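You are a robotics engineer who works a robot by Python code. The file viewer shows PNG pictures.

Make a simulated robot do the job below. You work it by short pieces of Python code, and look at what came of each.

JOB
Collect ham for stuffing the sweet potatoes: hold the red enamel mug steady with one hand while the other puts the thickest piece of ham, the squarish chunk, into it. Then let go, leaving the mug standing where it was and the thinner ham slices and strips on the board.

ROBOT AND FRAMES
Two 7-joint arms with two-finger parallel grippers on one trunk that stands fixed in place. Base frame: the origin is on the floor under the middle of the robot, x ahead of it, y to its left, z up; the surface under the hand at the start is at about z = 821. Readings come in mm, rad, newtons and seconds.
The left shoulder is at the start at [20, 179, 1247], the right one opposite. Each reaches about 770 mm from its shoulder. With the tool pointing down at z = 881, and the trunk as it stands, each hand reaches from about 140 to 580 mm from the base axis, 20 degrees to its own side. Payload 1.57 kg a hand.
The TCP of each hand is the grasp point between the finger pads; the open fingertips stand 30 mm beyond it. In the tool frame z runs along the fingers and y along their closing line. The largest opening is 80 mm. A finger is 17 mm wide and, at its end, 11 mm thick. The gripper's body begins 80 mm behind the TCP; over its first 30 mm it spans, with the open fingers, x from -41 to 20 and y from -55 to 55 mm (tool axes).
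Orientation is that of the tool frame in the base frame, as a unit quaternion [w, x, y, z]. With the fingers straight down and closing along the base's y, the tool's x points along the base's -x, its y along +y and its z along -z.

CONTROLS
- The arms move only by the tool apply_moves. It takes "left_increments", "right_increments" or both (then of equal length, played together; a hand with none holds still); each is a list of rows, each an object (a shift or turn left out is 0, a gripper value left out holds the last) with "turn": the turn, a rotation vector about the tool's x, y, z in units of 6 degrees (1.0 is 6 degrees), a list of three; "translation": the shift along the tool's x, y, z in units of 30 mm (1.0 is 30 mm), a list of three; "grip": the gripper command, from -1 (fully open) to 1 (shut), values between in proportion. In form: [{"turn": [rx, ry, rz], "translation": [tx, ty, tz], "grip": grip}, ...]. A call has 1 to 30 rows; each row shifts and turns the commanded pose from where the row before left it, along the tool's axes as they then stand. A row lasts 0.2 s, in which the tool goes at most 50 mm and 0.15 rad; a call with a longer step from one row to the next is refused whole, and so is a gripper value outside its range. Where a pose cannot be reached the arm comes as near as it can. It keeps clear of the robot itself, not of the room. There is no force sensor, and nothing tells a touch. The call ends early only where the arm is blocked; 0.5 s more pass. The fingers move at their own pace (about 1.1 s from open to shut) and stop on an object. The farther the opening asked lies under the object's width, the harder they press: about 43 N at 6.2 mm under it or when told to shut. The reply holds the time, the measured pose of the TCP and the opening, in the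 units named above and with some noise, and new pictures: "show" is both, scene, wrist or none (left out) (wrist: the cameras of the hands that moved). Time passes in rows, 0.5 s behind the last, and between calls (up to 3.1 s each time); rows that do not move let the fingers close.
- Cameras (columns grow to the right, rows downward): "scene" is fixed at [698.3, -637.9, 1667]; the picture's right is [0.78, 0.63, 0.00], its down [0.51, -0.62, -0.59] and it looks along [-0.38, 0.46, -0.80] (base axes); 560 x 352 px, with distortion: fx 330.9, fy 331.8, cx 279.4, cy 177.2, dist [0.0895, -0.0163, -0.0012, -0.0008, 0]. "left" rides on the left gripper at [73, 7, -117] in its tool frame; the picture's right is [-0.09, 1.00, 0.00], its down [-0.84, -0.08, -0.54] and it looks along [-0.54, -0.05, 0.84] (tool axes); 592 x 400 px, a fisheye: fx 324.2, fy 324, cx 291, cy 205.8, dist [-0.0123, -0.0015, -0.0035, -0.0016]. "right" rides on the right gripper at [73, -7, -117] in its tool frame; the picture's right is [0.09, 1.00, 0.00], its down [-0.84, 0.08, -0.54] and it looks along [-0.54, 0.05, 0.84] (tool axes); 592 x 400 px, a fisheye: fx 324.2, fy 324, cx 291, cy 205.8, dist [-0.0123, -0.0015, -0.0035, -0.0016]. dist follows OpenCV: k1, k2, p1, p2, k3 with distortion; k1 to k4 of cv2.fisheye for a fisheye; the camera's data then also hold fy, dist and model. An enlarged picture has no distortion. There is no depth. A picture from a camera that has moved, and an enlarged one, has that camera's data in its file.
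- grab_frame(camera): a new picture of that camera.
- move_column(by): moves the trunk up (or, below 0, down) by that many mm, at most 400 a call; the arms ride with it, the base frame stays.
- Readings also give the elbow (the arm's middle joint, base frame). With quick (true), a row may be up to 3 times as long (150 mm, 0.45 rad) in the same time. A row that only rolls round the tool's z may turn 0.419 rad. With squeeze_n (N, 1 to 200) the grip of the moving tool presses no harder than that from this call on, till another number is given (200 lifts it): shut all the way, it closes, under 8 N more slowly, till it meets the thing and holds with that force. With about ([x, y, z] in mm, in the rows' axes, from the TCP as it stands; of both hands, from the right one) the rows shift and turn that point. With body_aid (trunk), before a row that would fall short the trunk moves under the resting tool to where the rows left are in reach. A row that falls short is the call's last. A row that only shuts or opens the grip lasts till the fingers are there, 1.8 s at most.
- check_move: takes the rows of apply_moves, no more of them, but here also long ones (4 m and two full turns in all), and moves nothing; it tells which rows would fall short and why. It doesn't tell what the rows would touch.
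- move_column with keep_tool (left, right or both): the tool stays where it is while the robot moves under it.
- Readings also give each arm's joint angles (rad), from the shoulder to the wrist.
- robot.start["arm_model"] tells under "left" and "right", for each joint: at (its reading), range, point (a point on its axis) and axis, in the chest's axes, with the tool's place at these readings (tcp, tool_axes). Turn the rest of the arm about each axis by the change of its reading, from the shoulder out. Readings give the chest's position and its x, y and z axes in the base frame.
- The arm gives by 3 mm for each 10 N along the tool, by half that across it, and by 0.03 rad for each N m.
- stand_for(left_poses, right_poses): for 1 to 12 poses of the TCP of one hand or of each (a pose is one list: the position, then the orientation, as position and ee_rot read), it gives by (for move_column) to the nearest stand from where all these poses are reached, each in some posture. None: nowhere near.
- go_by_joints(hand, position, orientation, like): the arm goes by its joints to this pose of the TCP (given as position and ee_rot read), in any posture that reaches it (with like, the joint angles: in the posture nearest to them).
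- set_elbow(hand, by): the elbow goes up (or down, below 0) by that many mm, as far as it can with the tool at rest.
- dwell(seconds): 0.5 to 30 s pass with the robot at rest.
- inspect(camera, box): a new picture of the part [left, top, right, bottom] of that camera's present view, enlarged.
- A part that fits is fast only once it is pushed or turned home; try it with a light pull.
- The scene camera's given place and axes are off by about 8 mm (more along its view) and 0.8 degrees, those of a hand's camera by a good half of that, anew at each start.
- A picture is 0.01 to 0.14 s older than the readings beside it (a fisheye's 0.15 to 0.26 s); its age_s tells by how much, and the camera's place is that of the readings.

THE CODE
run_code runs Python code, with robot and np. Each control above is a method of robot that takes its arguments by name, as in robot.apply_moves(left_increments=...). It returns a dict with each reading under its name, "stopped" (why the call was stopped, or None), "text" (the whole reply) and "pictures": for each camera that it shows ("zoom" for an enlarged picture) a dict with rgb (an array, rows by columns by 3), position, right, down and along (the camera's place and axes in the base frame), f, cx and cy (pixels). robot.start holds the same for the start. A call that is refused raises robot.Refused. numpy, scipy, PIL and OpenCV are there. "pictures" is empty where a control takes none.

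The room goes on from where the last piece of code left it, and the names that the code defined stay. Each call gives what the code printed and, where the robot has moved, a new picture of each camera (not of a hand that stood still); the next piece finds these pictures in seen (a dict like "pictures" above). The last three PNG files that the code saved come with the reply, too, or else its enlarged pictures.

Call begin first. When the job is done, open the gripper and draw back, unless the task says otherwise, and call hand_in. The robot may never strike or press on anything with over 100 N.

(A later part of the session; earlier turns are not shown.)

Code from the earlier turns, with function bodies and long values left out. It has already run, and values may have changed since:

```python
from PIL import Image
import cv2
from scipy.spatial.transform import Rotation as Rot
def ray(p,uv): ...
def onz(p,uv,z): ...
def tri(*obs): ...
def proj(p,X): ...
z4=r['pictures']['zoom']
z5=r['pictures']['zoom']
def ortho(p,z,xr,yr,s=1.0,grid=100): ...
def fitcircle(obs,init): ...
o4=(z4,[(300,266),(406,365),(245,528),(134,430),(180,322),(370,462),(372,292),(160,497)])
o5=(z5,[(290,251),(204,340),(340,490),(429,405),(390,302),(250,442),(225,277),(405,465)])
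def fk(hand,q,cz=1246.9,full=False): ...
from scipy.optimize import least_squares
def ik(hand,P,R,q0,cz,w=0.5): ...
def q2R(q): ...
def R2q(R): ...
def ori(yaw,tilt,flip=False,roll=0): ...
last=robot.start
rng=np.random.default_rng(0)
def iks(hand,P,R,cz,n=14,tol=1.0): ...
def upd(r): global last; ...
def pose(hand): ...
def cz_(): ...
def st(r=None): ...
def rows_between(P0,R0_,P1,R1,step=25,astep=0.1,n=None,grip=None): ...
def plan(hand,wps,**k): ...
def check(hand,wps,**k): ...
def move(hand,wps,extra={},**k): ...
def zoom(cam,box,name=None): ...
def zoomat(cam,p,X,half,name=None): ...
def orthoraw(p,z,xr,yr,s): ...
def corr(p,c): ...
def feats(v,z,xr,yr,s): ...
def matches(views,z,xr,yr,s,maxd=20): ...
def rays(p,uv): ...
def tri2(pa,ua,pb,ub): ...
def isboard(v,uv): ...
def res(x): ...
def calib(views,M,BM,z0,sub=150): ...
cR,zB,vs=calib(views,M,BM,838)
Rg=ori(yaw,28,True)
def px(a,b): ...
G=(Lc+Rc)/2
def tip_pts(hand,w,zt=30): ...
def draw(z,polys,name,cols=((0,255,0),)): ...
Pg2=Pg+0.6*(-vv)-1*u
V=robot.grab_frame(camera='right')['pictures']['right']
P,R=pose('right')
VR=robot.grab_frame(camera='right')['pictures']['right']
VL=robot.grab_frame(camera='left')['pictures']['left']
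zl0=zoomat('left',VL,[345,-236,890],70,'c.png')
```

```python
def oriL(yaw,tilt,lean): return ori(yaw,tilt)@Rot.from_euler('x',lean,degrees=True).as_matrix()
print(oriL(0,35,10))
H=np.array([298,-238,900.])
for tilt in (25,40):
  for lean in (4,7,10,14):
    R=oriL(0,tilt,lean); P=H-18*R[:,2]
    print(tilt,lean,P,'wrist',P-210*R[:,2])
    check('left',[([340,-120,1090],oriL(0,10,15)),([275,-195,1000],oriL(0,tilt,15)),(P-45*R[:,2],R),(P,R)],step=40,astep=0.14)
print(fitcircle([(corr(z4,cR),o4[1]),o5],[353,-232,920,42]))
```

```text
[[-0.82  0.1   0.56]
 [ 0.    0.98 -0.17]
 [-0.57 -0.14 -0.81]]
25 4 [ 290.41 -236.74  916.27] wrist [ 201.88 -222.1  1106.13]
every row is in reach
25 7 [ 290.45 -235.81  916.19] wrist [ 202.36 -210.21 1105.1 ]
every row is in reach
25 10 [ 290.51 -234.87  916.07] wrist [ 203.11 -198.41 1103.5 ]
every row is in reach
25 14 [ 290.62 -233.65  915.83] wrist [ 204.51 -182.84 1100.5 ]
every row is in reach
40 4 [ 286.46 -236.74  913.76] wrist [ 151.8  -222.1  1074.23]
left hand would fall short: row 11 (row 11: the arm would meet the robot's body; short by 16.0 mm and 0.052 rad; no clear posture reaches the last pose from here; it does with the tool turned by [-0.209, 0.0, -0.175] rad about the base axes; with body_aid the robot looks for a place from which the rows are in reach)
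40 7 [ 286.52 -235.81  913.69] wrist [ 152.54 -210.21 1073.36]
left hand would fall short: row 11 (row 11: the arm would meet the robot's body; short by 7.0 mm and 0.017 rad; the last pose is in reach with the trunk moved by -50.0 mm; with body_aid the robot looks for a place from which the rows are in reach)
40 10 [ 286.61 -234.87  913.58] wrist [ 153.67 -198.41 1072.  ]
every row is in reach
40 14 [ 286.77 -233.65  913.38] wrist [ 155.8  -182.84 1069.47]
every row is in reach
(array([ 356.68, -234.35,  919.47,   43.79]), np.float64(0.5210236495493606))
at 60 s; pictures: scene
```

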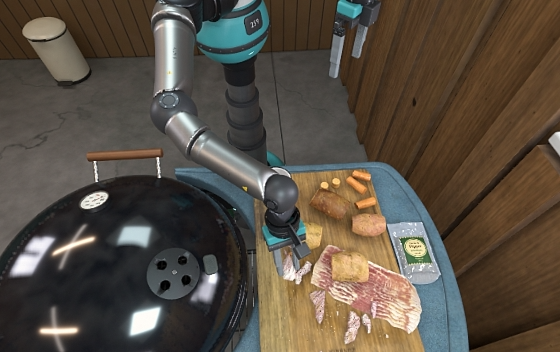

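```python
viewsL=[z5,zl0]; CM=[365,-215,860]
for k,(P,R) in enumerate((([345,-130,1100],oriL(-30,0,12)),([320,-175,1040],oriL(15,5,14)),([275,-215,1010],oriL(0,22,8)))):
    r=robot.check_move(left_increments=plan('left',[(P,R)],step=22,astep=0.08)); print(r['text'])
    if 'every row' not in r['text']: continue
    move('left',[(P,R)],step=22,astep=0.08); upd(robot.dwell(seconds=0.5))
    V=robot.grab_frame(camera='left')['pictures']['left']
    viewsL.append(zoomat('left',V,CM,130,'abc'[k]+'.png'))
```

```text
every row is in reach
t 65.8 stopped None chest 1241.7
left [341.6, -128.5, 1098.2] z [-0.1  -0.18 -0.98] y [ 0.49  0.85 -0.21] w 80.0 q [ 1.62  0.07 -1.42  1.54  1.74 -1.55  0.96] elb [313.6, 174.0, 1259.2]
right [537.2, -403.1, 944.1] z [ 0.22 -0.14 -0.97] y [-0.5  -0.87  0.01] w 27.8 q [ 1.28  0.87 -1.39  1.02  1.26 -1.24 -2.44] elb [219.8, -385.5, 1182.6]
every row is in reach
t 70.4 stopped None chest 1238.5
left [320.1, -175.9, 1041.7] z [ 0.14 -0.21 -0.97] y [-0.23  0.94 -0.24] w 80.0 q [ 1.6  -0.05 -1.58  1.7   1.42 -1.38  2.01] elb [310.2, 135.4, 1244.6]
right [537.3, -403.1, 944.3] z [ 0.22 -0.14 -0.97] y [-0.5  -0.87  0.01] w 27.8 q [ 1.28  0.88 -1.39  1.03  1.26 -1.24 -2.44] elb [219.1, -384.8, 1184.9]
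every row is in reach
t 73.9 stopped None chest 1238.5
left [273.8, -217.4, 1009.8] z [ 0.37 -0.14 -0.92] y [ 0.05  0.99 -0.13] w 80.0 q [ 1.65 -0.32 -1.74  1.72  1.2  -1.43  2.07] elb [287.0, 62.2, 1251.9]
right [535.1, -402.6, 943.5] z [ 0.22 -0.14 -0.97] y [-0.5  -0.87  0.01] w 27.8 q [ 1.28  0.88 -1.39  1.03  1.26 -1.24 -2.44] elb [218.0, -386.5, 1186.8]
at 76 s; pictures: scene, left, a.png, b.png, c.png
```

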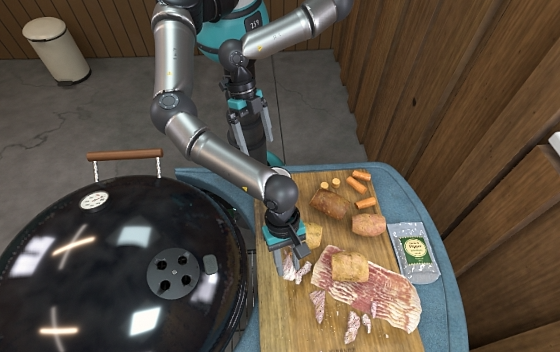

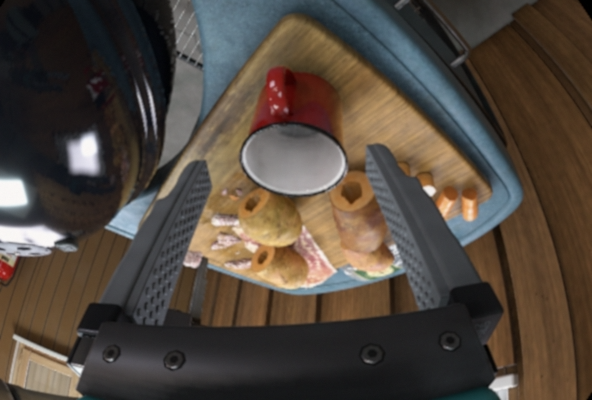

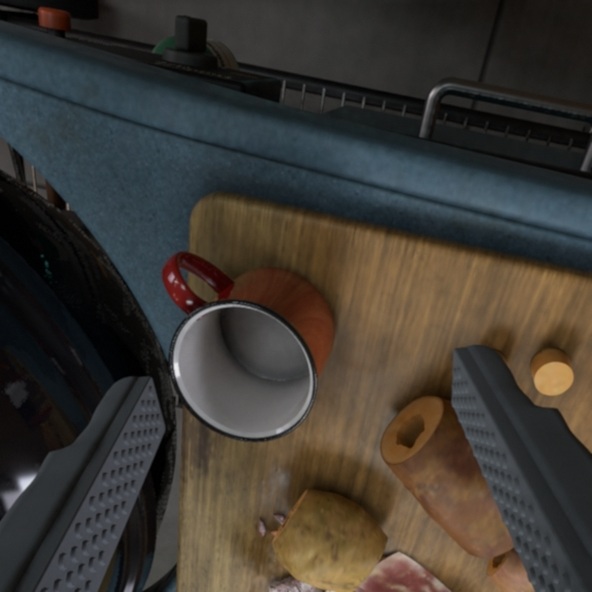

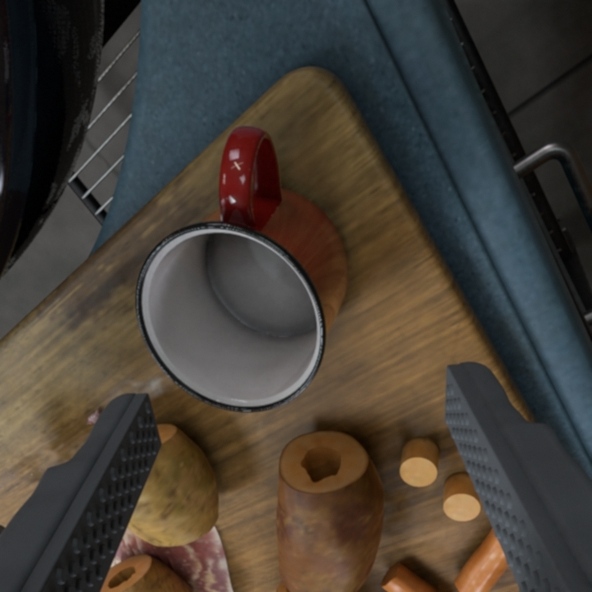

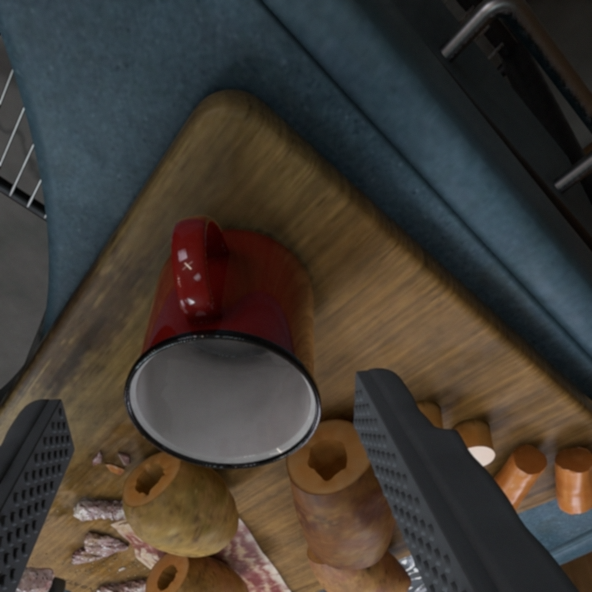

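```python
ML=matches(viewsL,838.5,(250,520),(-380,-60),0.4,maxd=15)
print([(i,j,len(a)) for i,j,a,b in ML])
BML=[isboard(viewsL[i],a)&isboard(viewsL[j],b) for i,j,a,b in ML]; print([int(b.sum()) for b in BML])
cL,zBL,vsL=calib(viewsL,ML,BML,838)
oa=(vsL[2],[(240,300),(318,378),(252,441),(169,362),(190,314),(297,329),(301,420),(192,412)])
ob=(vsL[3],[(215,223),(326,335),(245,412),(136,292),(165,238),(295,258),(304,388),(170,376)])
oc=(vsL[4],[(210,333),(322,410),(230,468),(124,392),(150,349),(290,356),(295,449),(155,444)])
print(fitcircle([oa,ob,oc],[353,-232,920,42]))
print(fitcircle([oa,ob,oc,(vs[2] if 0 else corr(z4,cR),o4[1])],[353,-232,920,42]))
mc,_=fitcircle([oa,ob,oc],[353,-232,920,42])
# red handle by carving
def redmask(v):
    c=cv2.GaussianBlur(np.ascontiguousarray(v['rgb']),(3,3),0).astype(float)
    m=((c[...,0]>2.3*c[...,1])&(c[...,0]>35)).astype(np.uint8)
    cs,_=cv2.findContours(1-m,cv2.RETR_LIST,cv2.CHAIN_APPROX_NONE)
    n,lab,stt,_=cv2.connectedComponentsWithStats(1-m,connectivity=4)
    for i in range(1,n):
        if stt[i,4]<110: m[lab==i]=1
    return cv2.morphologyEx(m,cv2.MORPH_CLOSE,np.ones((5,5),np.uint8))
allv=vsL+[corr(z4,cR)]
gx,gy,gz=np.meshgrid(np.arange(270,322,1.),np.arange(-265,-215,1.),np.arange(840,925,1.),indexing='ij')
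Q=np.stack([gx.ravel(),gy.ravel(),gz.ravel()],1); sc=np.zeros(len(Q))
for v in allv:
    m=redmask(v); uv=proj(v,Q).round().astype(int).clip(0,591); sc+=m[uv[:,1],uv[:,0]]
sc=sc.reshape(gx.shape)
side=sc.max(1).T[::-1]; top=sc.max(2)
img=np.zeros((85,52+52)); img[:,:52]=side; img[:52,54:104]=top
Image.fromarray((np.clip(img-3,0,3)*85).astype(np.uint8)).resize((104*7,85*7),0).save('a.png')
Hq=Q[(sc.ravel()>=6)&(Q[:,0]<308)]; print(Hq.min(0),Hq.max(0),Hq.mean(0))
for x in range(280,316,3):
    h=Q[(sc.ravel()>=6)&(Q[:,0]==x)]
    if len(h): print(x,h[:,1].min(),h[:,1].max(),h[:,2].min(),h[:,2].max())
```

```text
[(0, 1, 322), (0, 2, 120), (0, 3, 119), (0, 4, 44), (1, 2, 187), (1, 3, 134), (1, 4, 45), (2, 3, 141), (2, 4, 72), (3, 4, 117)]
[106, 54, 54, 20, 87, 56, 25, 78, 43, 44]
mount [ 3.41 -0.84  2.26  0.71  0.16  0.94] z 833.271536048099 sd [0.8  1.11 1.2  0.26 0.44 0.42 1.55]
[[-0.04  0.21  0.07 -0.09  0.01 -0.09]
 [ 0.02 -0.24 -0.17 -0.09 -0.26  0.02]
 [ 0.17 -0.05 -0.14  0.25 -0.03  0.12]
 [ 0.03 -0.41  0.57  0.26  0.32  0.02]
 [-0.13  0.47 -0.3  -0.27 -0.01  0.01]] 0.34151881039760623
(array([ 355.92, -231.77,  911.97,   44.07]), np.float64(0.45712016829085944))
(array([ 356.91, -231.71,  911.61,   44.39]), np.float64(1.1595493551861946))
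[ 284. -250.  845.] [ 307. -221.  915.] [ 296.04 -236.24  886.75]
286 -243.0 -229.0 876.0 902.0
289 -244.0 -228.0 871.0 905.0
292 -245.0 -228.0 866.0 911.0
295 -246.0 -229.0 860.0 911.0
298 -247.0 -223.0 856.0 915.0
301 -248.0 -222.0 853.0 915.0
304 -250.0 -222.0 848.0 912.0
307 -250.0 -221.0 845.0 914.0
310 -249.0 -222.0 844.0 911.0
313 -239.0 -224.0 842.0 890.0
at 76 s; pictures: a.png
```

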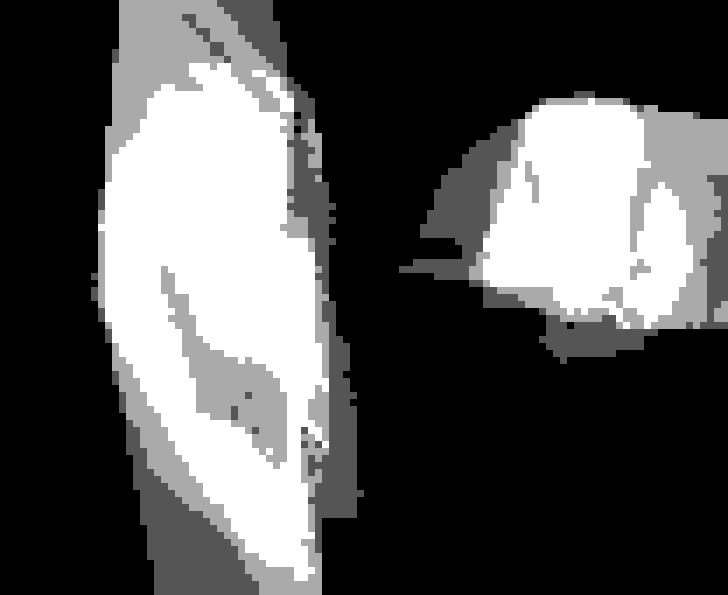

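```python
def calib2(views,M,BM,z0,extra,sub=150):
    idx=[rng.permutation(len(a))[:sub] for i,j,a,b in M]
    def rb(e): return np.sign(e)*np.sqrt(2*np.log1p(e**2/2))
    def mk(x):
        c=np.r_[x[:3],x[3:6]/200]
        return c,[corr(corr(v,c),np.r_[x[7+6*k:10+6*k],x[10+6*k:13+6*k]/200]) for k,v in enumerate(views)]
    def res(x,sg):
        c,vs=mk(x); out=[x[:3]/3,x[3:6]/200/0.006,x[7:]/0.35,[(x[6]-z0)/0.7],extra(c)]
        for (i,j,a,b),bm,ix in zip(M,BM,idx):
            a,b,bm=a[ix],b[ix],bm[ix]
            X,e,nn=tri2(vs[i],a,vs[j],b)
            rg=(vs[i]['position'][2]+vs[j]['position'][2])/2-x[6]
            out.append(rb(e/rg/sg))
            o1,d1=rays(vs[i],a[bm]);o2,d2=rays(vs[j],b[bm])
            out.append(rb(((o1+d1*((x[6]-o1[2])/d1[:,2])[:,None])-(o2+d2*((x[6]-o2[2])/d2[:,2])[:,None]))[:,:2].ravel()/rg/sg))
        return np.concatenate(out)
    x=np.r_[np.zeros(6),z0,np.zeros(6*len(views))]
    for sg in (0.02,0.004,0.0012):
        s=least_squares(res,x,args=(sg,)); x=s.x
    c,vs=mk(x)
    print('mount',x[:6],'z',x[6],'extra',extra(c)); print(x[7:].reshape(-1,6),np.median(np.abs(s.fun)))
    return c,x[6],vs
# fingertip corners (camera side, inner edge) in the last left zoom; right camera shows how they lie against the model
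Pl,Rl=pose('left'); vlast=viewsL[4]
tipsL=np.array([Pl+Rl@np.array([8.5,sy*40,30]) for sy in(-1,1)])
print(proj(corr(vlast,cL),tipsL),proj(vlast,tipsL))
def extra(c): return ((proj(corr(vlast,c),tipsL)-np.array([[62,400],[356,372]]))/2.0).ravel()
cL2,zB2,vsL2=calib2(viewsL,ML,BML,838.4,extra)
print(fitcircle([(vsL2[2],oa[1]),(vsL2[3],ob[1]),(vsL2[4],oc[1])],[353,-232,920,42]))
print(fitcircle([(vsL2[2],oa[1]),(vsL2[3],ob[1]),(vsL2[4],oc[1]),(corr(z4,cR),o4[1])],[353,-232,920,42]))
def onplaneY(p,uv,y):
    o,d=ray(p,uv); return o+d*(y-o[1])/d[1]
for k,nm in ((2,'a'),(3,'b'),(4,'c')):
    v=vsL2[k]; c=proj(v,[300,-236,885])[0].astype(int)
    im=cv2.resize(np.ascontiguousarray(v['rgb'][c[1]-70:c[1]+70,c[0]-70:c[0]+70]),None,fx=4,fy=4,interpolation=cv2.INTER_CUBIC)
    im=(255*(im/255.)**0.65).astype(np.uint8); Image.fromarray(im).save(nm+'.png'); print(k,c-70)
```

```text
[[ 53.75 413.45]
 [346.23 386.71]] [[ 69.02 408.64]
 [357.92 383.52]]
mount [ 1.54  2.94  1.2   0.86 -0.41  1.45] z 837.9959029583741 extra [ 0.54  0.59 -1.19  0.7 ]
[[-0.05  0.13  0.08 -0.02  0.01 -0.04]
 [ 0.   -0.35 -0.17 -0.01 -0.28  0.09]
 [ 0.45  0.05 -0.26  0.2   0.12  0.21]
 [-0.36 -0.75  0.2   0.59  0.22 -0.09]
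 [ 0.13  0.67  0.02 -0.43  0.01 -0.02]] 0.3399735471901019
(array([ 356.78, -233.66,  916.38,   43.93]), np.float64(0.46448017020707755))
(array([ 357.03, -233.52,  916.46,   44.06]), np.float64(0.6296970583636337))
2 [125 207]
3 [185 100]
4 [133 185]
at 76 s; pictures: a.png, b.png, c.png
```

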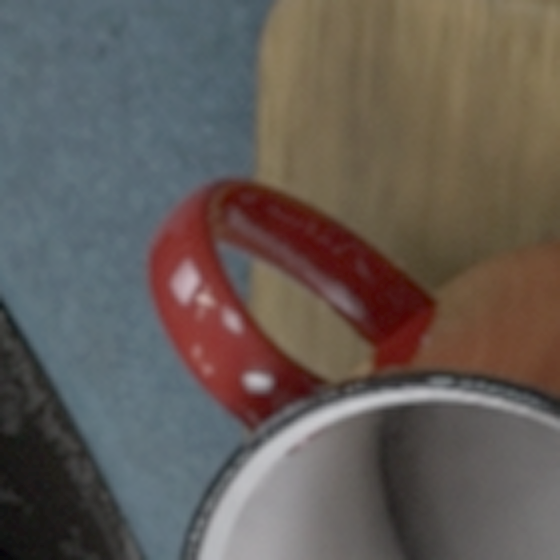

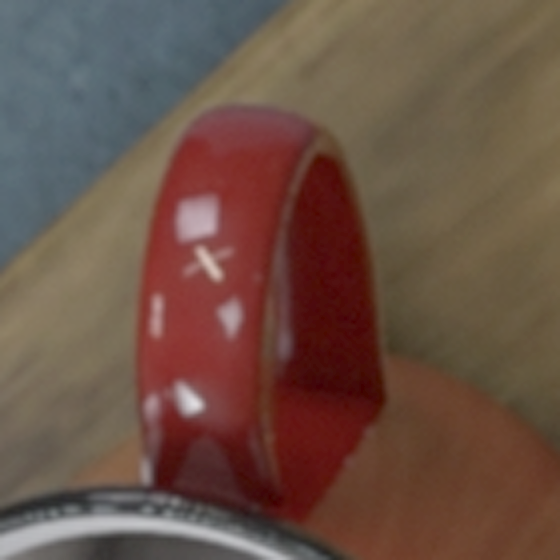

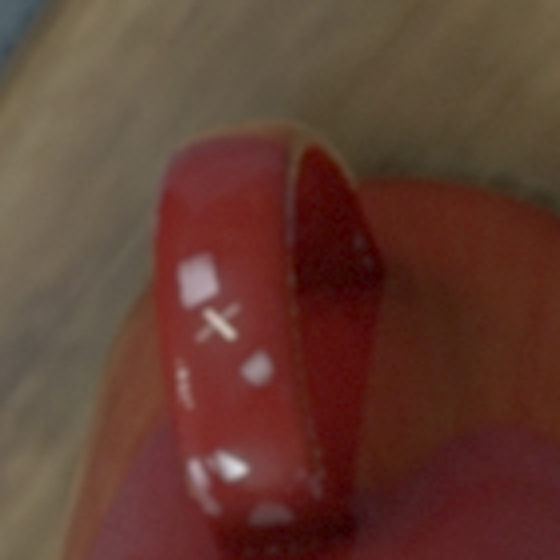

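```python
cL=cL2; MC=np.array([357,-233.6,916.4])
off={2:np.array([125,207]),3:np.array([185,100]),4:np.array([133,185])}
edge={2:[(330,385),(280,352),(240,305),(212,245),(210,200),(240,182),(300,205),(370,255),(435,305)],
      3:[(282,500),(272,430),(270,330),(278,230),(300,155),(325,135),(355,190),(378,290),(385,400)],
      4:[(325,520),(315,460),(298,370),(290,270),(292,180),(305,138),(340,165),(365,210),(382,265)]}
def curve(k,ye):
    return np.array([onplaneY(vsL2[k],off[k]+(np.array(p)-1.5)/4,ye) for p in edge[k]])
from scipy.spatial import cKDTree
def dens(c): return np.vstack([np.linspace(c[i],c[i+1],20) for i in range(len(c)-1)])
for ye in np.arange(-236,-226,1.):
    cs=[curve(k,ye)[:,[0,2]] for k in(2,3,4)]
    print(ye,[round(float(np.mean(cKDTree(dens(cs[0])).query(c)[0])),1) for c in cs[1:]])
print(curve(2,-231))
# overlay the edge (from the side view) and its mirror
E=curve(2,-231)
for k,nm in ((3,'a'),(4,'b')):
    v=vsL2[k]; im=np.array(Image.fromarray(v['rgb'][off[k][1]:off[k][1]+140,off[k][0]:off[k][0]+140]).resize((560,560),3))
    im=(255*(im/255.)**0.65).astype(np.uint8)
    for d,col in((0,(0,255,0)),(-13,(0,255,255))):
        cv2.polylines(im,[((proj(v,E+[0,d,0])-off[k])*4+1.5).round().astype(np.int32)],False,col,1)
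    Image.fromarray(im).save(nm+'.png')
draw(corr(z4,cR),[E,E+[0,-13,0]],'c.png',((0,255,0),(0,255,255)))
```

```text
-236.0 [8.1, 13.1]
-235.0 [6.8, 10.5]
-234.0 [5.5, 7.9]
-233.0 [4.3, 5.3]
-232.0 [3.3, 3.2]
-231.0 [2.7, 2.9]
-230.0 [2.3, 4.1]
-229.0 [2.2, 6.2]
-228.0 [2.5, 8.6]
-227.0 [3.6, 11.3]
[[ 314.57 -231.    902.  ]
 [ 306.88 -231.    907.78]
 [ 298.9  -231.    908.71]
 [ 290.64 -231.    904.7 ]
 [ 285.78 -231.    897.27]
 [ 286.   -231.    886.74]
 [ 293.15 -231.    875.74]
 [ 304.69 -231.    866.72]
 [ 316.5  -231.    858.57]]
at 76 s; pictures: a.png, b.png, c.png
```

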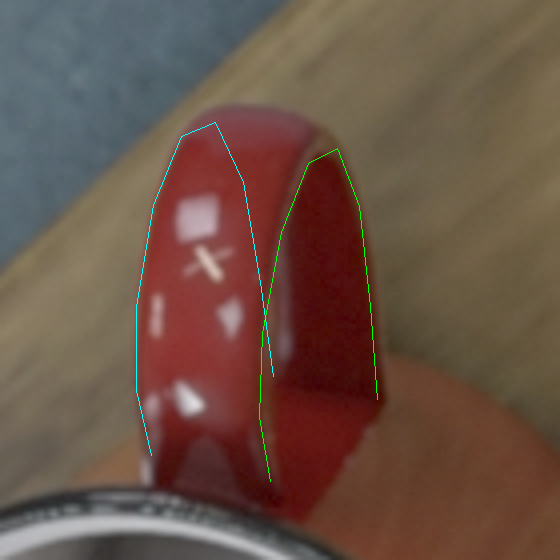

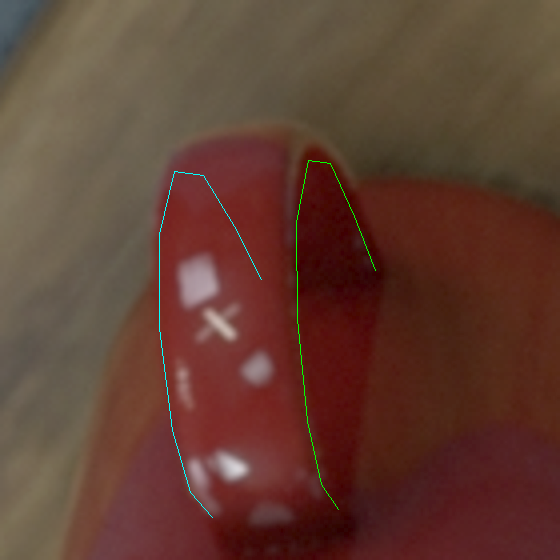

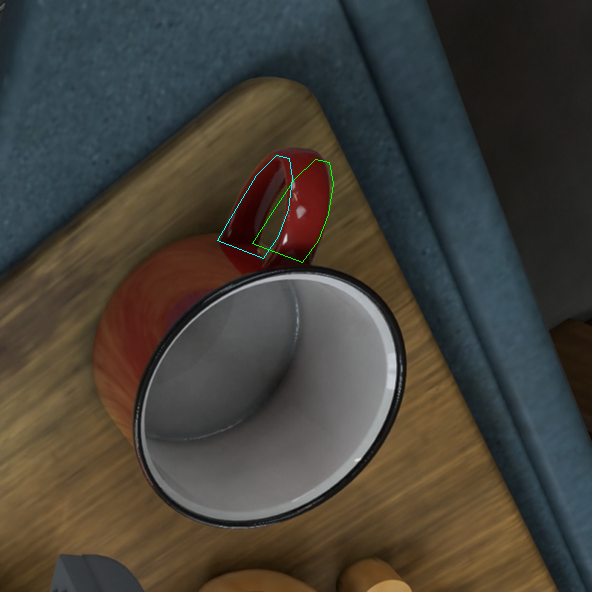

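```python
Hc=np.array([292,-237.5,904.])
for tilt,lean in((30,6),(33,6),(35,7)):
    R=oriL(3.3,tilt,lean); P=Hc-16*R[:,2]; print(tilt,lean,P,P-210*R[:,2])
    check('left',[(P-35*R[:,2],R),(P,R)],step=12,astep=0.05)
RL=oriL(3.3,32,6); PL=Hc-16*RL[:,2]
r=check('left',[(PL-30*RL[:,2],RL),(PL,RL)],step=12,astep=0.05)
if 'every row' in r['text']:
    move('left',[(PL-30*RL[:,2],RL)],step=12,astep=0.05,grip=0.15); upd(robot.dwell(seconds=0.5)); st()
    V=robot.grab_frame(camera='left')['pictures']['left']
    zh=corr(zoomat('left',V,Hc,90),cL)
    T=tip_pts('left',last['left_grip_width']); P,R=pose('left')
    draw(zh,[T[0],T[1],T[0]+PL-P,T[1]+PL-P,E,E+[0,-13,0]],'a.png',((0,255,0),(0,255,0),(0,0,255),(0,0,255),(255,255,0),(255,255,0)))
    zoom('scene',[215,120,315,215],'b.png')
```

```text
30 6 [ 283.96 -236.29  917.78] [ 178.45 -220.38 1098.65]
every row is in reach
33 6 [ 283.25 -236.33  917.35] [ 168.43 -220.96 1092.5 ]
left hand would fall short: row 6 (row 6: the arm would meet the robot's body; short by 8.0 mm and 0.017 rad; the last pose is in reach with the trunk moved by -50.0 mm; with body_aid the robot looks for a place from which the rows are in reach)
35 7 [ 282.79 -236.08  917.01] [ 161.97 -217.41 1087.75]
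left hand would fall short: row 6 (row 6: the arm would meet the robot's body; short by 7.0 mm and 0.017 rad; the last pose is in reach with the trunk moved by -50.0 mm; with body_aid the robot looks for a place from which the rows are in reach)
left hand would fall short: row 6 (row 6: the arm would meet the robot's body; short by 6.0 mm and 0.017 rad; the last pose is in reach with the trunk moved by -50.0 mm; with body_aid the robot looks for a place from which the rows are in reach)
at 80 s; pictures: scene
```

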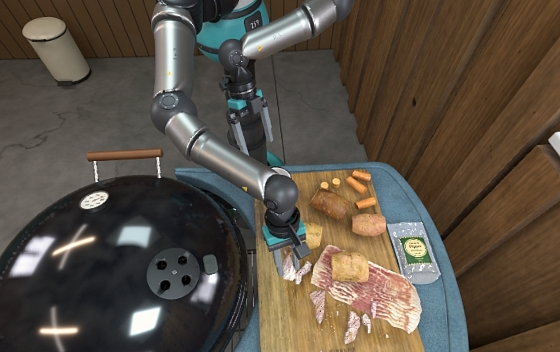

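```python
RL=oriL(3.3,28,6.5); PL=Hc-16*RL[:,2]
RR=ori(-12,-5,True)
r=check('right',[([500,-370,985],ori(-25,8,True)),([440,-300,1000],ori(-15,0,True))],step=15,astep=0.05)
if 'every row' in r['text']:
    move('right',[([500,-370,985],ori(-25,8,True)),([440,-300,1000],ori(-15,0,True))],step=15,astep=0.05)
r=check('left',[(PL-30*RL[:,2],RL),(PL,RL)],step=12,astep=0.05)
if 'every row' in r['text']:
    move('left',[(PL-30*RL[:,2],RL)],step=12,astep=0.05,grip=0.15); upd(robot.dwell(seconds=0.5)); st()
    V=robot.grab_frame(camera='left')['pictures']['left']
    zh=corr(zoomat('left',V,Hc,90),cL)
    T=tip_pts('left',last['left_grip_width']); P,R=pose('left')
    draw(zh,[T[0],T[1],T[0]+PL-P,T[1]+PL-P,E,E+[0,-13,0]],'a.png',((0,255,0),(0,255,0),(0,0,255),(0,0,255),(255,255,0),(255,255,0)))
    zoom('scene',[190,40,350,230],'b.png')
```

```text
every row is in reach
t 87.1 stopped None chest 1241.3
left [274.0, -217.2, 1009.7] z [ 0.37 -0.14 -0.92] y [ 0.05  0.99 -0.13] w 80.0 q [ 1.64 -0.32 -1.74  1.72  1.2  -1.42  2.07] elb [287.4, 63.1, 1256.0]
right [440.4, -299.8, 1001.2] z [ 0. -0. -1.] y [-0.26 -0.97  0.  ] w 27.8 q [ 1.34  1.01 -1.35  1.57  1.45 -1.59 -2.34] elb [196.8, -412.3, 1209.2]
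every row is in reach
t 89.3 stopped None chest 1240.9
left [270.1, -231.8, 942.8] z [ 0.47 -0.08 -0.88] y [-0.   1.  -0.1] w 34.4 q [ 1.28 -0.41 -1.8   1.57  0.82 -1.61  2.06] elb [260.7, 34.8, 1161.5]
right [440.6, -300.2, 1001.5] z [ 0. -0. -1.] y [-0.26 -0.97 -0.  ] w 27.8 q [ 1.35  1.02 -1.36  1.56  1.45 -1.59 -2.34] elb [196.8, -412.3, 1209.2]
t 90.1 stopped None chest 1240.9
left [269.7, -231.9, 942.7] z [ 0.47 -0.08 -0.88] y [-0.   1.  -0.1] w 34.4 q [ 1.28 -0.41 -1.8   1.57  0.82 -1.61  2.07] elb [260.7, 34.8, 1161.5]
right [440.5, -300.2, 1001.2] z [ 0. -0. -1.] y [-0.26 -0.97 -0.  ] w 27.8 q [ 1.35  1.02 -1.36  1.56  1.45 -1.59 -2.34] elb [196.8, -412.3, 1209.2]
at 92 s; pictures: scene, right, left, a.png, b.png
```

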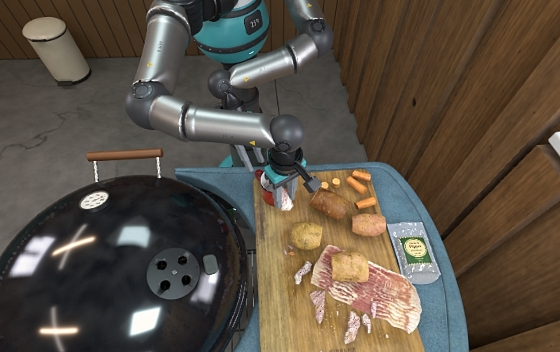

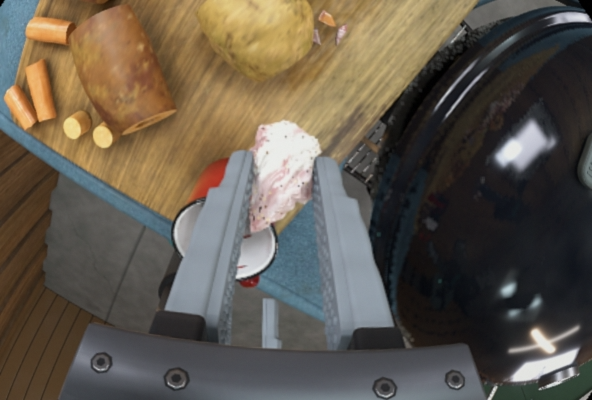

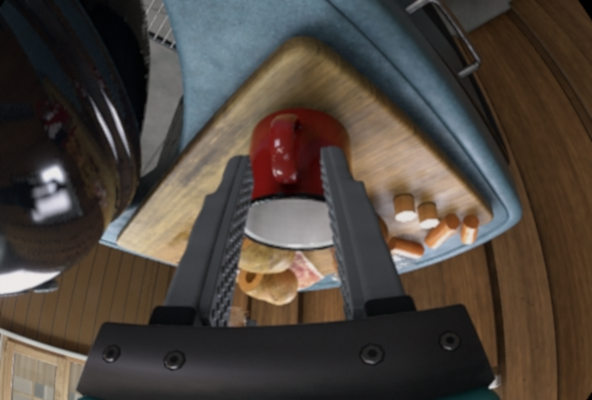

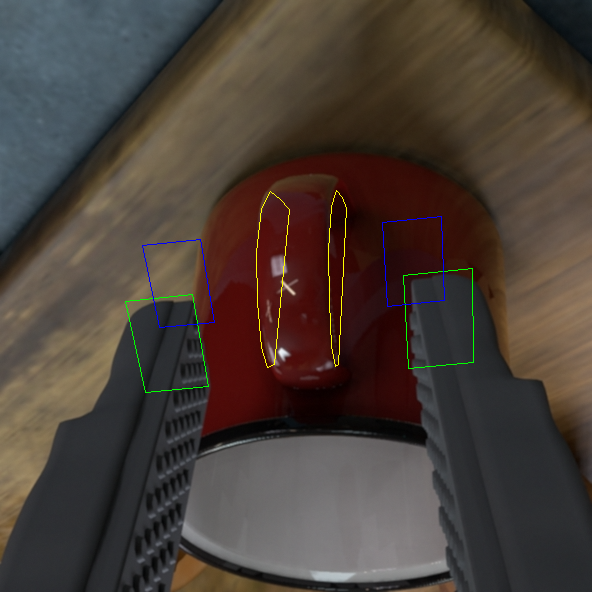

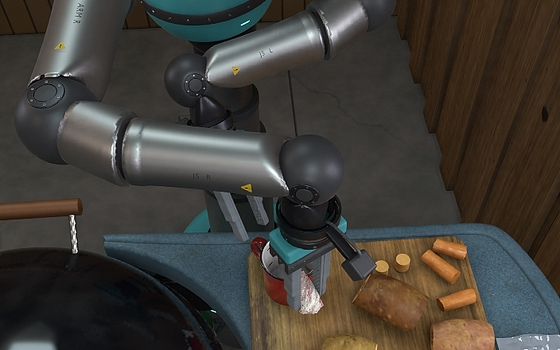

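```python
move('left',[(PL,RL)],step=6,astep=0.05); upd(robot.dwell(seconds=0.5)); st()
V=robot.grab_frame(camera='left')['pictures']['left']
zh=corr(zoomat('left',V,Hc,70),cL)
T=tip_pts('left',last['left_grip_width']); P,R=pose('left'); print(R.T@(Hc-P))
zz=dict(zh); zz['rgb']=(255*(zh['rgb']/255.)**0.65).astype(np.uint8)
w=last['left_grip_width']
lines=[[P+R@np.array([x,y,z]) for x,z in((8.5,-10),(8.5,30),(-8.5,30),(-8.5,-10))] for y in(-w/2,w/2,-6.5,6.5)]
draw(zz,lines+[E,E+[0,-13,0]],'a.png',((0,255,0),(0,255,0),(0,0,255),(0,0,255),(255,255,0),(255,255,0)))
VRw=robot.grab_frame(camera='right')['pictures']['right']
zr0=zoom('right',[160,150,340,330],'b.png')
zl_before=zoom('left',[190,80,400,290])
```

```text
t 96.7 stopped None chest 1240.9
left [284.9, -234.3, 918.6] z [ 0.47 -0.09 -0.88] y [-0.    0.99 -0.1 ] w 34.4 q [ 1.24 -0.41 -1.83  1.48  0.79 -1.54  2.03] elb [258.2, 38.1, 1148.6]
right [440.6, -300.2, 1001.2] z [ 0. -0. -1.] y [-0.26 -0.97 -0.  ] w 27.8 q [ 1.35  1.02 -1.36  1.56  1.45 -1.59 -2.34] elb [196.8, -412.3, 1209.2]
t 97.5 stopped None chest 1240.9
left [284.6, -234.3, 918.8] z [ 0.47 -0.09 -0.88] y [-0.    0.99 -0.1 ] w 34.4 q [ 1.24 -0.41 -1.83  1.49  0.79 -1.54  2.03] elb [258.2, 38.1, 1148.6]
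right [440.6, -300.2, 1001.3] z [ 0. -0. -1.] y [-0.26 -0.97 -0.  ] w 27.8 q [ 1.35  1.02 -1.36  1.56  1.45 -1.59 -2.34] elb [196.8, -412.3, 1209.2]
[ 0.52 -1.74 16.76]
at 100 s; pictures: scene, left, a.png, b.png
```

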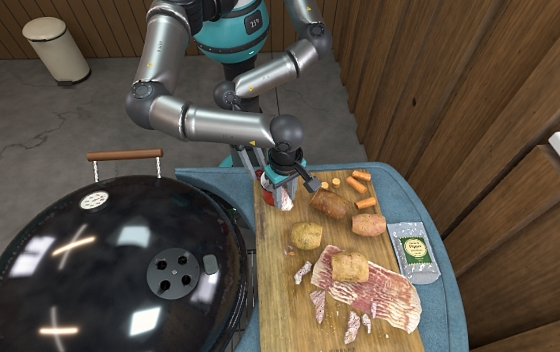

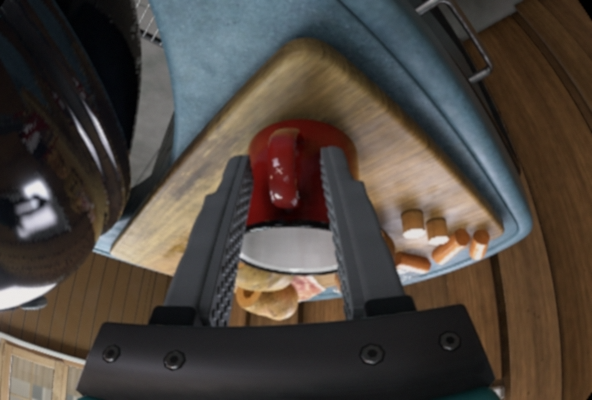

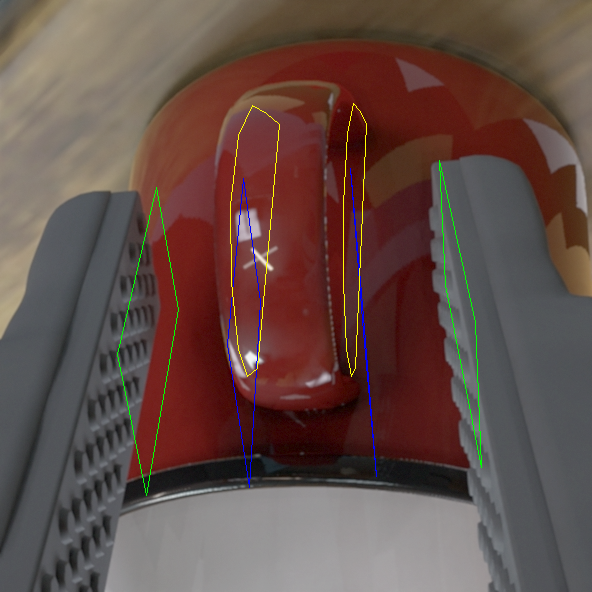

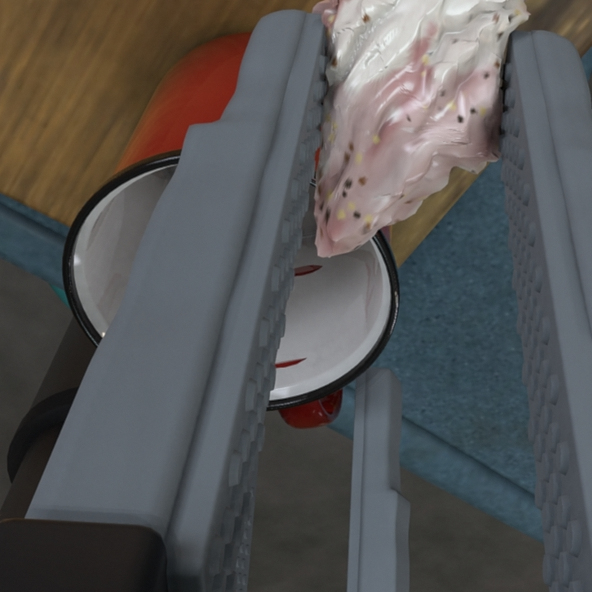

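```python
upd(robot.apply_moves(left_increments=[{'translation':[0,-0.8/30,0]},{'translation':[0,-0.8/30,0]},{}])); st()
zoom('left',[220,100,360,240],'a.png')
upd(robot.apply_moves(left_increments=[{'grip':0.5}]+[{}]*2,squeeze_n=7)); st()
zoom('left',[220,100,360,240],'b.png')
for n in 'ab':
    im=np.array(Image.open(n+'.png')); Image.fromarray((255*(im/255.)**0.65).astype(np.uint8)).save(n+'.png')
```

```text
t 104.5 stopped None chest 1240.9
left [284.6, -238.0, 920.1] z [ 0.47 -0.09 -0.88] y [-0.   1.  -0.1] w 34.4 q [ 1.24 -0.41 -1.83  1.47  0.79 -1.53  2.02] elb [260.2, 34.6, 1151.9]
right [440.6, -300.2, 1001.2] z [ 0. -0. -1.] y [-0.26 -0.97 -0.  ] w 27.8 q [ 1.35  1.02 -1.36  1.56  1.45 -1.59 -2.34] elb [196.8, -412.3, 1209.2]
t 106.7 stopped None chest 1240.9
left [285.5, -236.5, 918.6] z [ 0.47 -0.09 -0.88] y [-0.   1.  -0.1] w 19.3 q [ 1.24 -0.41 -1.83  1.47  0.79 -1.53  2.02] elb [260.2, 34.6, 1151.9]
right [440.6, -300.2, 1001.3] z [ 0. -0. -1.] y [-0.26 -0.97 -0.  ] w 27.8 q [ 1.35  1.02 -1.36  1.56  1.45 -1.59 -2.34] elb [196.8, -412.3, 1209.2]
at 107 s; pictures: scene, left, a.png, b.png
```

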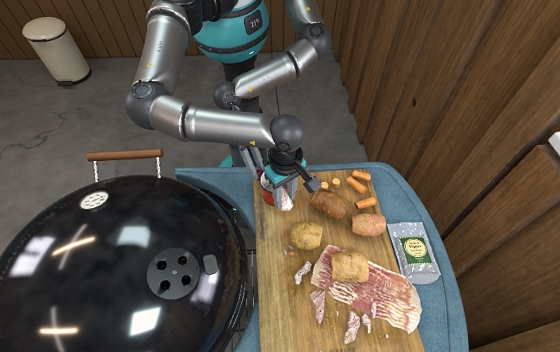

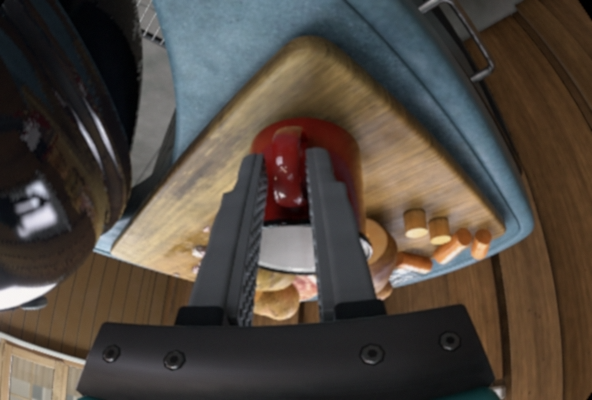

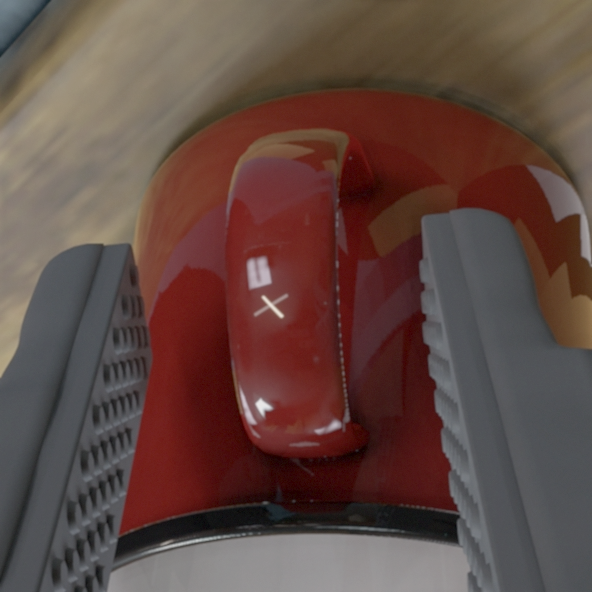

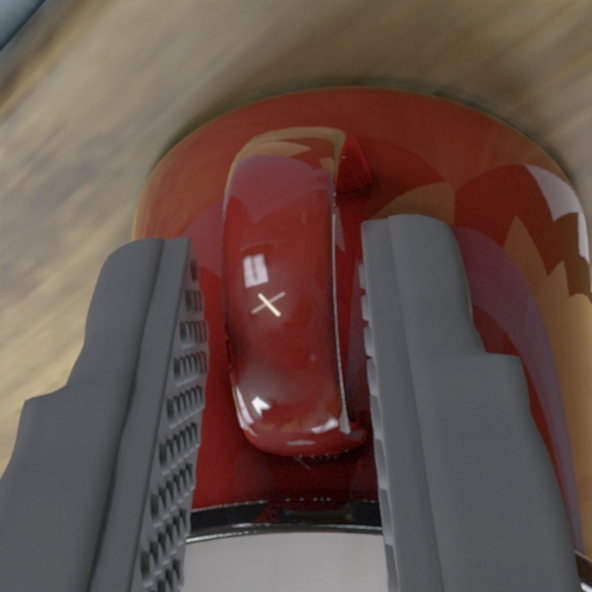

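```python
def gsave(z,n): Image.fromarray((255*(z['rgb']/255.)**0.65).astype(np.uint8)).save(n)
upd(robot.apply_moves(left_increments=[{'grip':1}]+[{}]*3,squeeze_n=7)); st()
gsave(zoom('left',[220,100,360,240]),'a.png')
zr1=zoom('right',[160,150,340,330],'b.png')
Image.fromarray(np.abs(zr1['rgb'].astype(int)-zr0['rgb']).clip(0,85).astype(np.uint8)*3).save('c.png')
```

```text
t 112.5 stopped None chest 1240.9
left [285.3, -236.3, 918.6] z [ 0.47 -0.09 -0.88] y [-0.01  0.99 -0.1 ] w 12.9 q [ 1.24 -0.41 -1.83  1.48  0.79 -1.53  2.03] elb [256.7, 40.6, 1151.1]
right [440.6, -300.2, 1001.3] z [ 0. -0. -1.] y [-0.26 -0.97 -0.  ] w 27.8 q [ 1.35  1.02 -1.36  1.56  1.45 -1.59 -2.34] elb [196.8, -412.3, 1209.2]
at 114 s; pictures: scene, left, a.png, b.png, c.png
```

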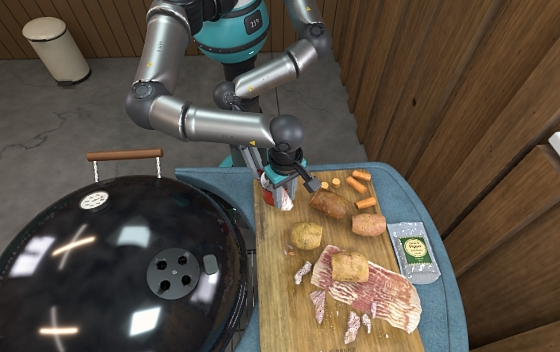

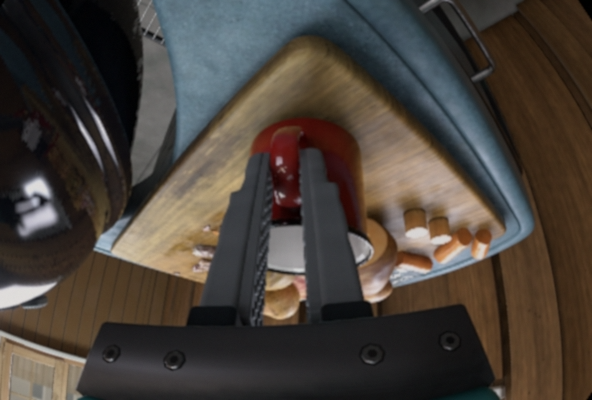

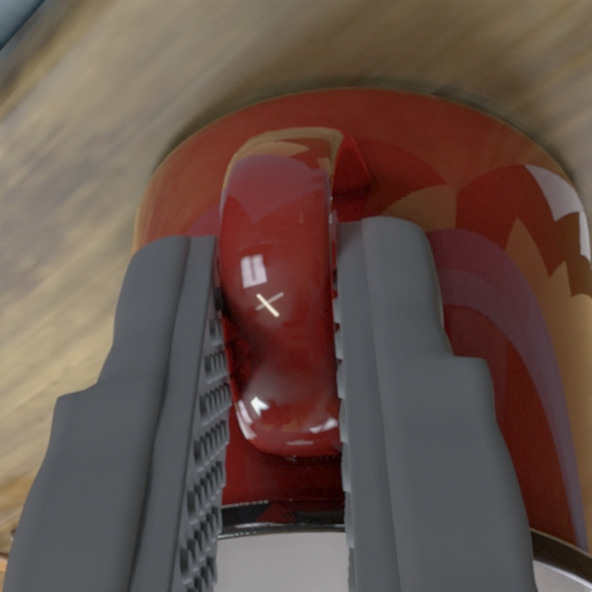

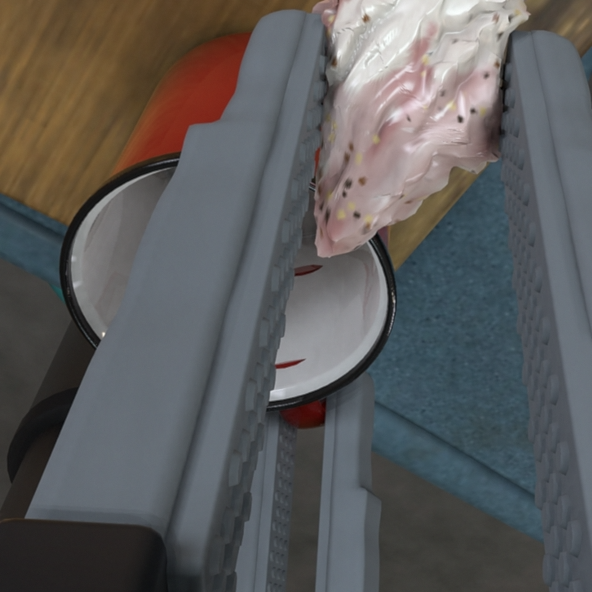

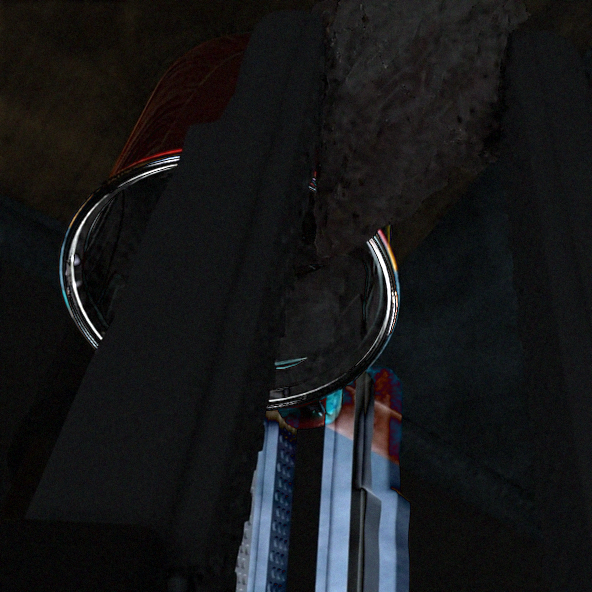

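```python
P,R=pose('right'); v=corr(VRw,cR); z=corr(zr1,cR)
def ontool(p,uv,x):
    o,d=ray(p,uv); o=R.T@(o-P); d=R.T@d; return o+d*(x-o[0])/d[0]
for uv in((255,22),(232,90),(218,122),(188,125),(178,165),(120,310),(70,425),(30,517)):
    print(uv,ontool(z,uv,8.5),ontool(z,uv,4))
print('inner',ontool(z,(320,18),8.5),ontool(z,(190,550),8.5))
print('rim in/out',[np.hypot(*(onz(z,uv,916)-MC)[:2]).round(1) for uv in((60,270),(72,270),(82,270),(396,300),(386,300),(378,300),(300,405),(300,392))])
RR=ori(-8,-4,True)
Pin=np.array([MC[0]+1,MC[1]+0.5,893.]); Pab=Pin-RR[:,2]*90
print(Pab)
r=check('right',[([400,-265,995],RR),(Pab,RR),(Pin,RR)],step=10,astep=0.04)
```

```text
(255, 22) [  8.5  -26.25  23.82] [  4.   -27.77  33.45]
(232, 90) [  8.5  -25.98   1.71] [  4.   -27.47   9.79]
(218, 122) [  8.5  -26.26  -6.97] [  4.   -27.77   0.51]
(188, 125) [  8.5  -29.79  -8.28] [  4.   -31.55  -0.9 ]
(178, 165) [  8.5  -29.02 -17.56] [  4.   -30.73 -10.83]
(120, 310) [  8.5  -28.91 -43.42] [  4.   -30.61 -38.49]
(70, 425) [  8.5  -29.17 -57.92] [  4.   -30.89 -54.  ]
(30, 517) [  8.5  -29.34 -67.05] [  4.   -31.07 -63.77]
inner [  8.5  -16.55  27.35] [  8.5  -16.88 -69.12]
rim in/out [np.float64(45.0), np.float64(41.9), np.float64(39.3), np.float64(44.1), np.float64(41.4), np.float64(39.2), np.float64(46.6), np.float64(41.8)]
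[ 364.22 -233.97  982.78]
every row is in reach
at 118 s; pictures: scene
```

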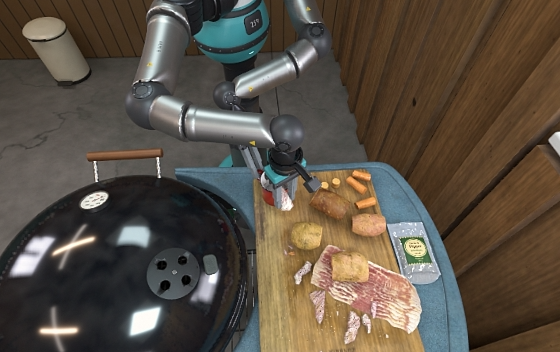

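```python
move('right',[([400,-265,995],RR),(Pab,RR)],step=10,astep=0.04); upd(robot.dwell(seconds=0.5)); st()
V=robot.grab_frame(camera='right')['pictures']['right']
zh=corr(zoomat('right',V,MC,105),cR)
th=np.linspace(0,2*np.pi,60); circ=lambda r,z=MC[2]: np.stack([MC[0]+r*np.cos(th),MC[1]+r*np.sin(th),np.full(60,z)],1)
draw(zh,[circ(44)],'a.png')
zoom('scene',[200,70,340,220],'b.png')
zoom('left',[150,100,450,400],'c.png')
```

```text
t 124.0 stopped None chest 1240.9
left [285.3, -236.3, 918.6] z [ 0.47 -0.09 -0.88] y [-0.01  0.99 -0.1 ] w 12.9 q [ 1.24 -0.41 -1.83  1.48  0.79 -1.53  2.03] elb [256.7, 40.6, 1151.1]
right [361.6, -234.4, 981.6] z [-0.07  0.01 -1.  ] y [-0.14 -0.99 -0.  ] w 27.8 q [ 1.27  1.07 -1.37  1.93  1.48 -1.6  -2.15] elb [178.7, -422.4, 1195.2]
t 124.8 stopped None chest 1240.9
left [285.3, -236.3, 918.6] z [ 0.47 -0.09 -0.88] y [-0.01  0.99 -0.1 ] w 12.9 q [ 1.24 -0.41 -1.83  1.48  0.79 -1.53  2.03] elb [256.7, 40.6, 1151.1]
right [361.9, -234.6, 981.7] z [-0.07  0.01 -1.  ] y [-0.14 -0.99 -0.  ] w 27.8 q [ 1.27  1.07 -1.37  1.93  1.48 -1.6  -2.15] elb [178.7, -422.4, 1195.2]
at 127 s; pictures: scene, right, a.png, b.png, c.png
```

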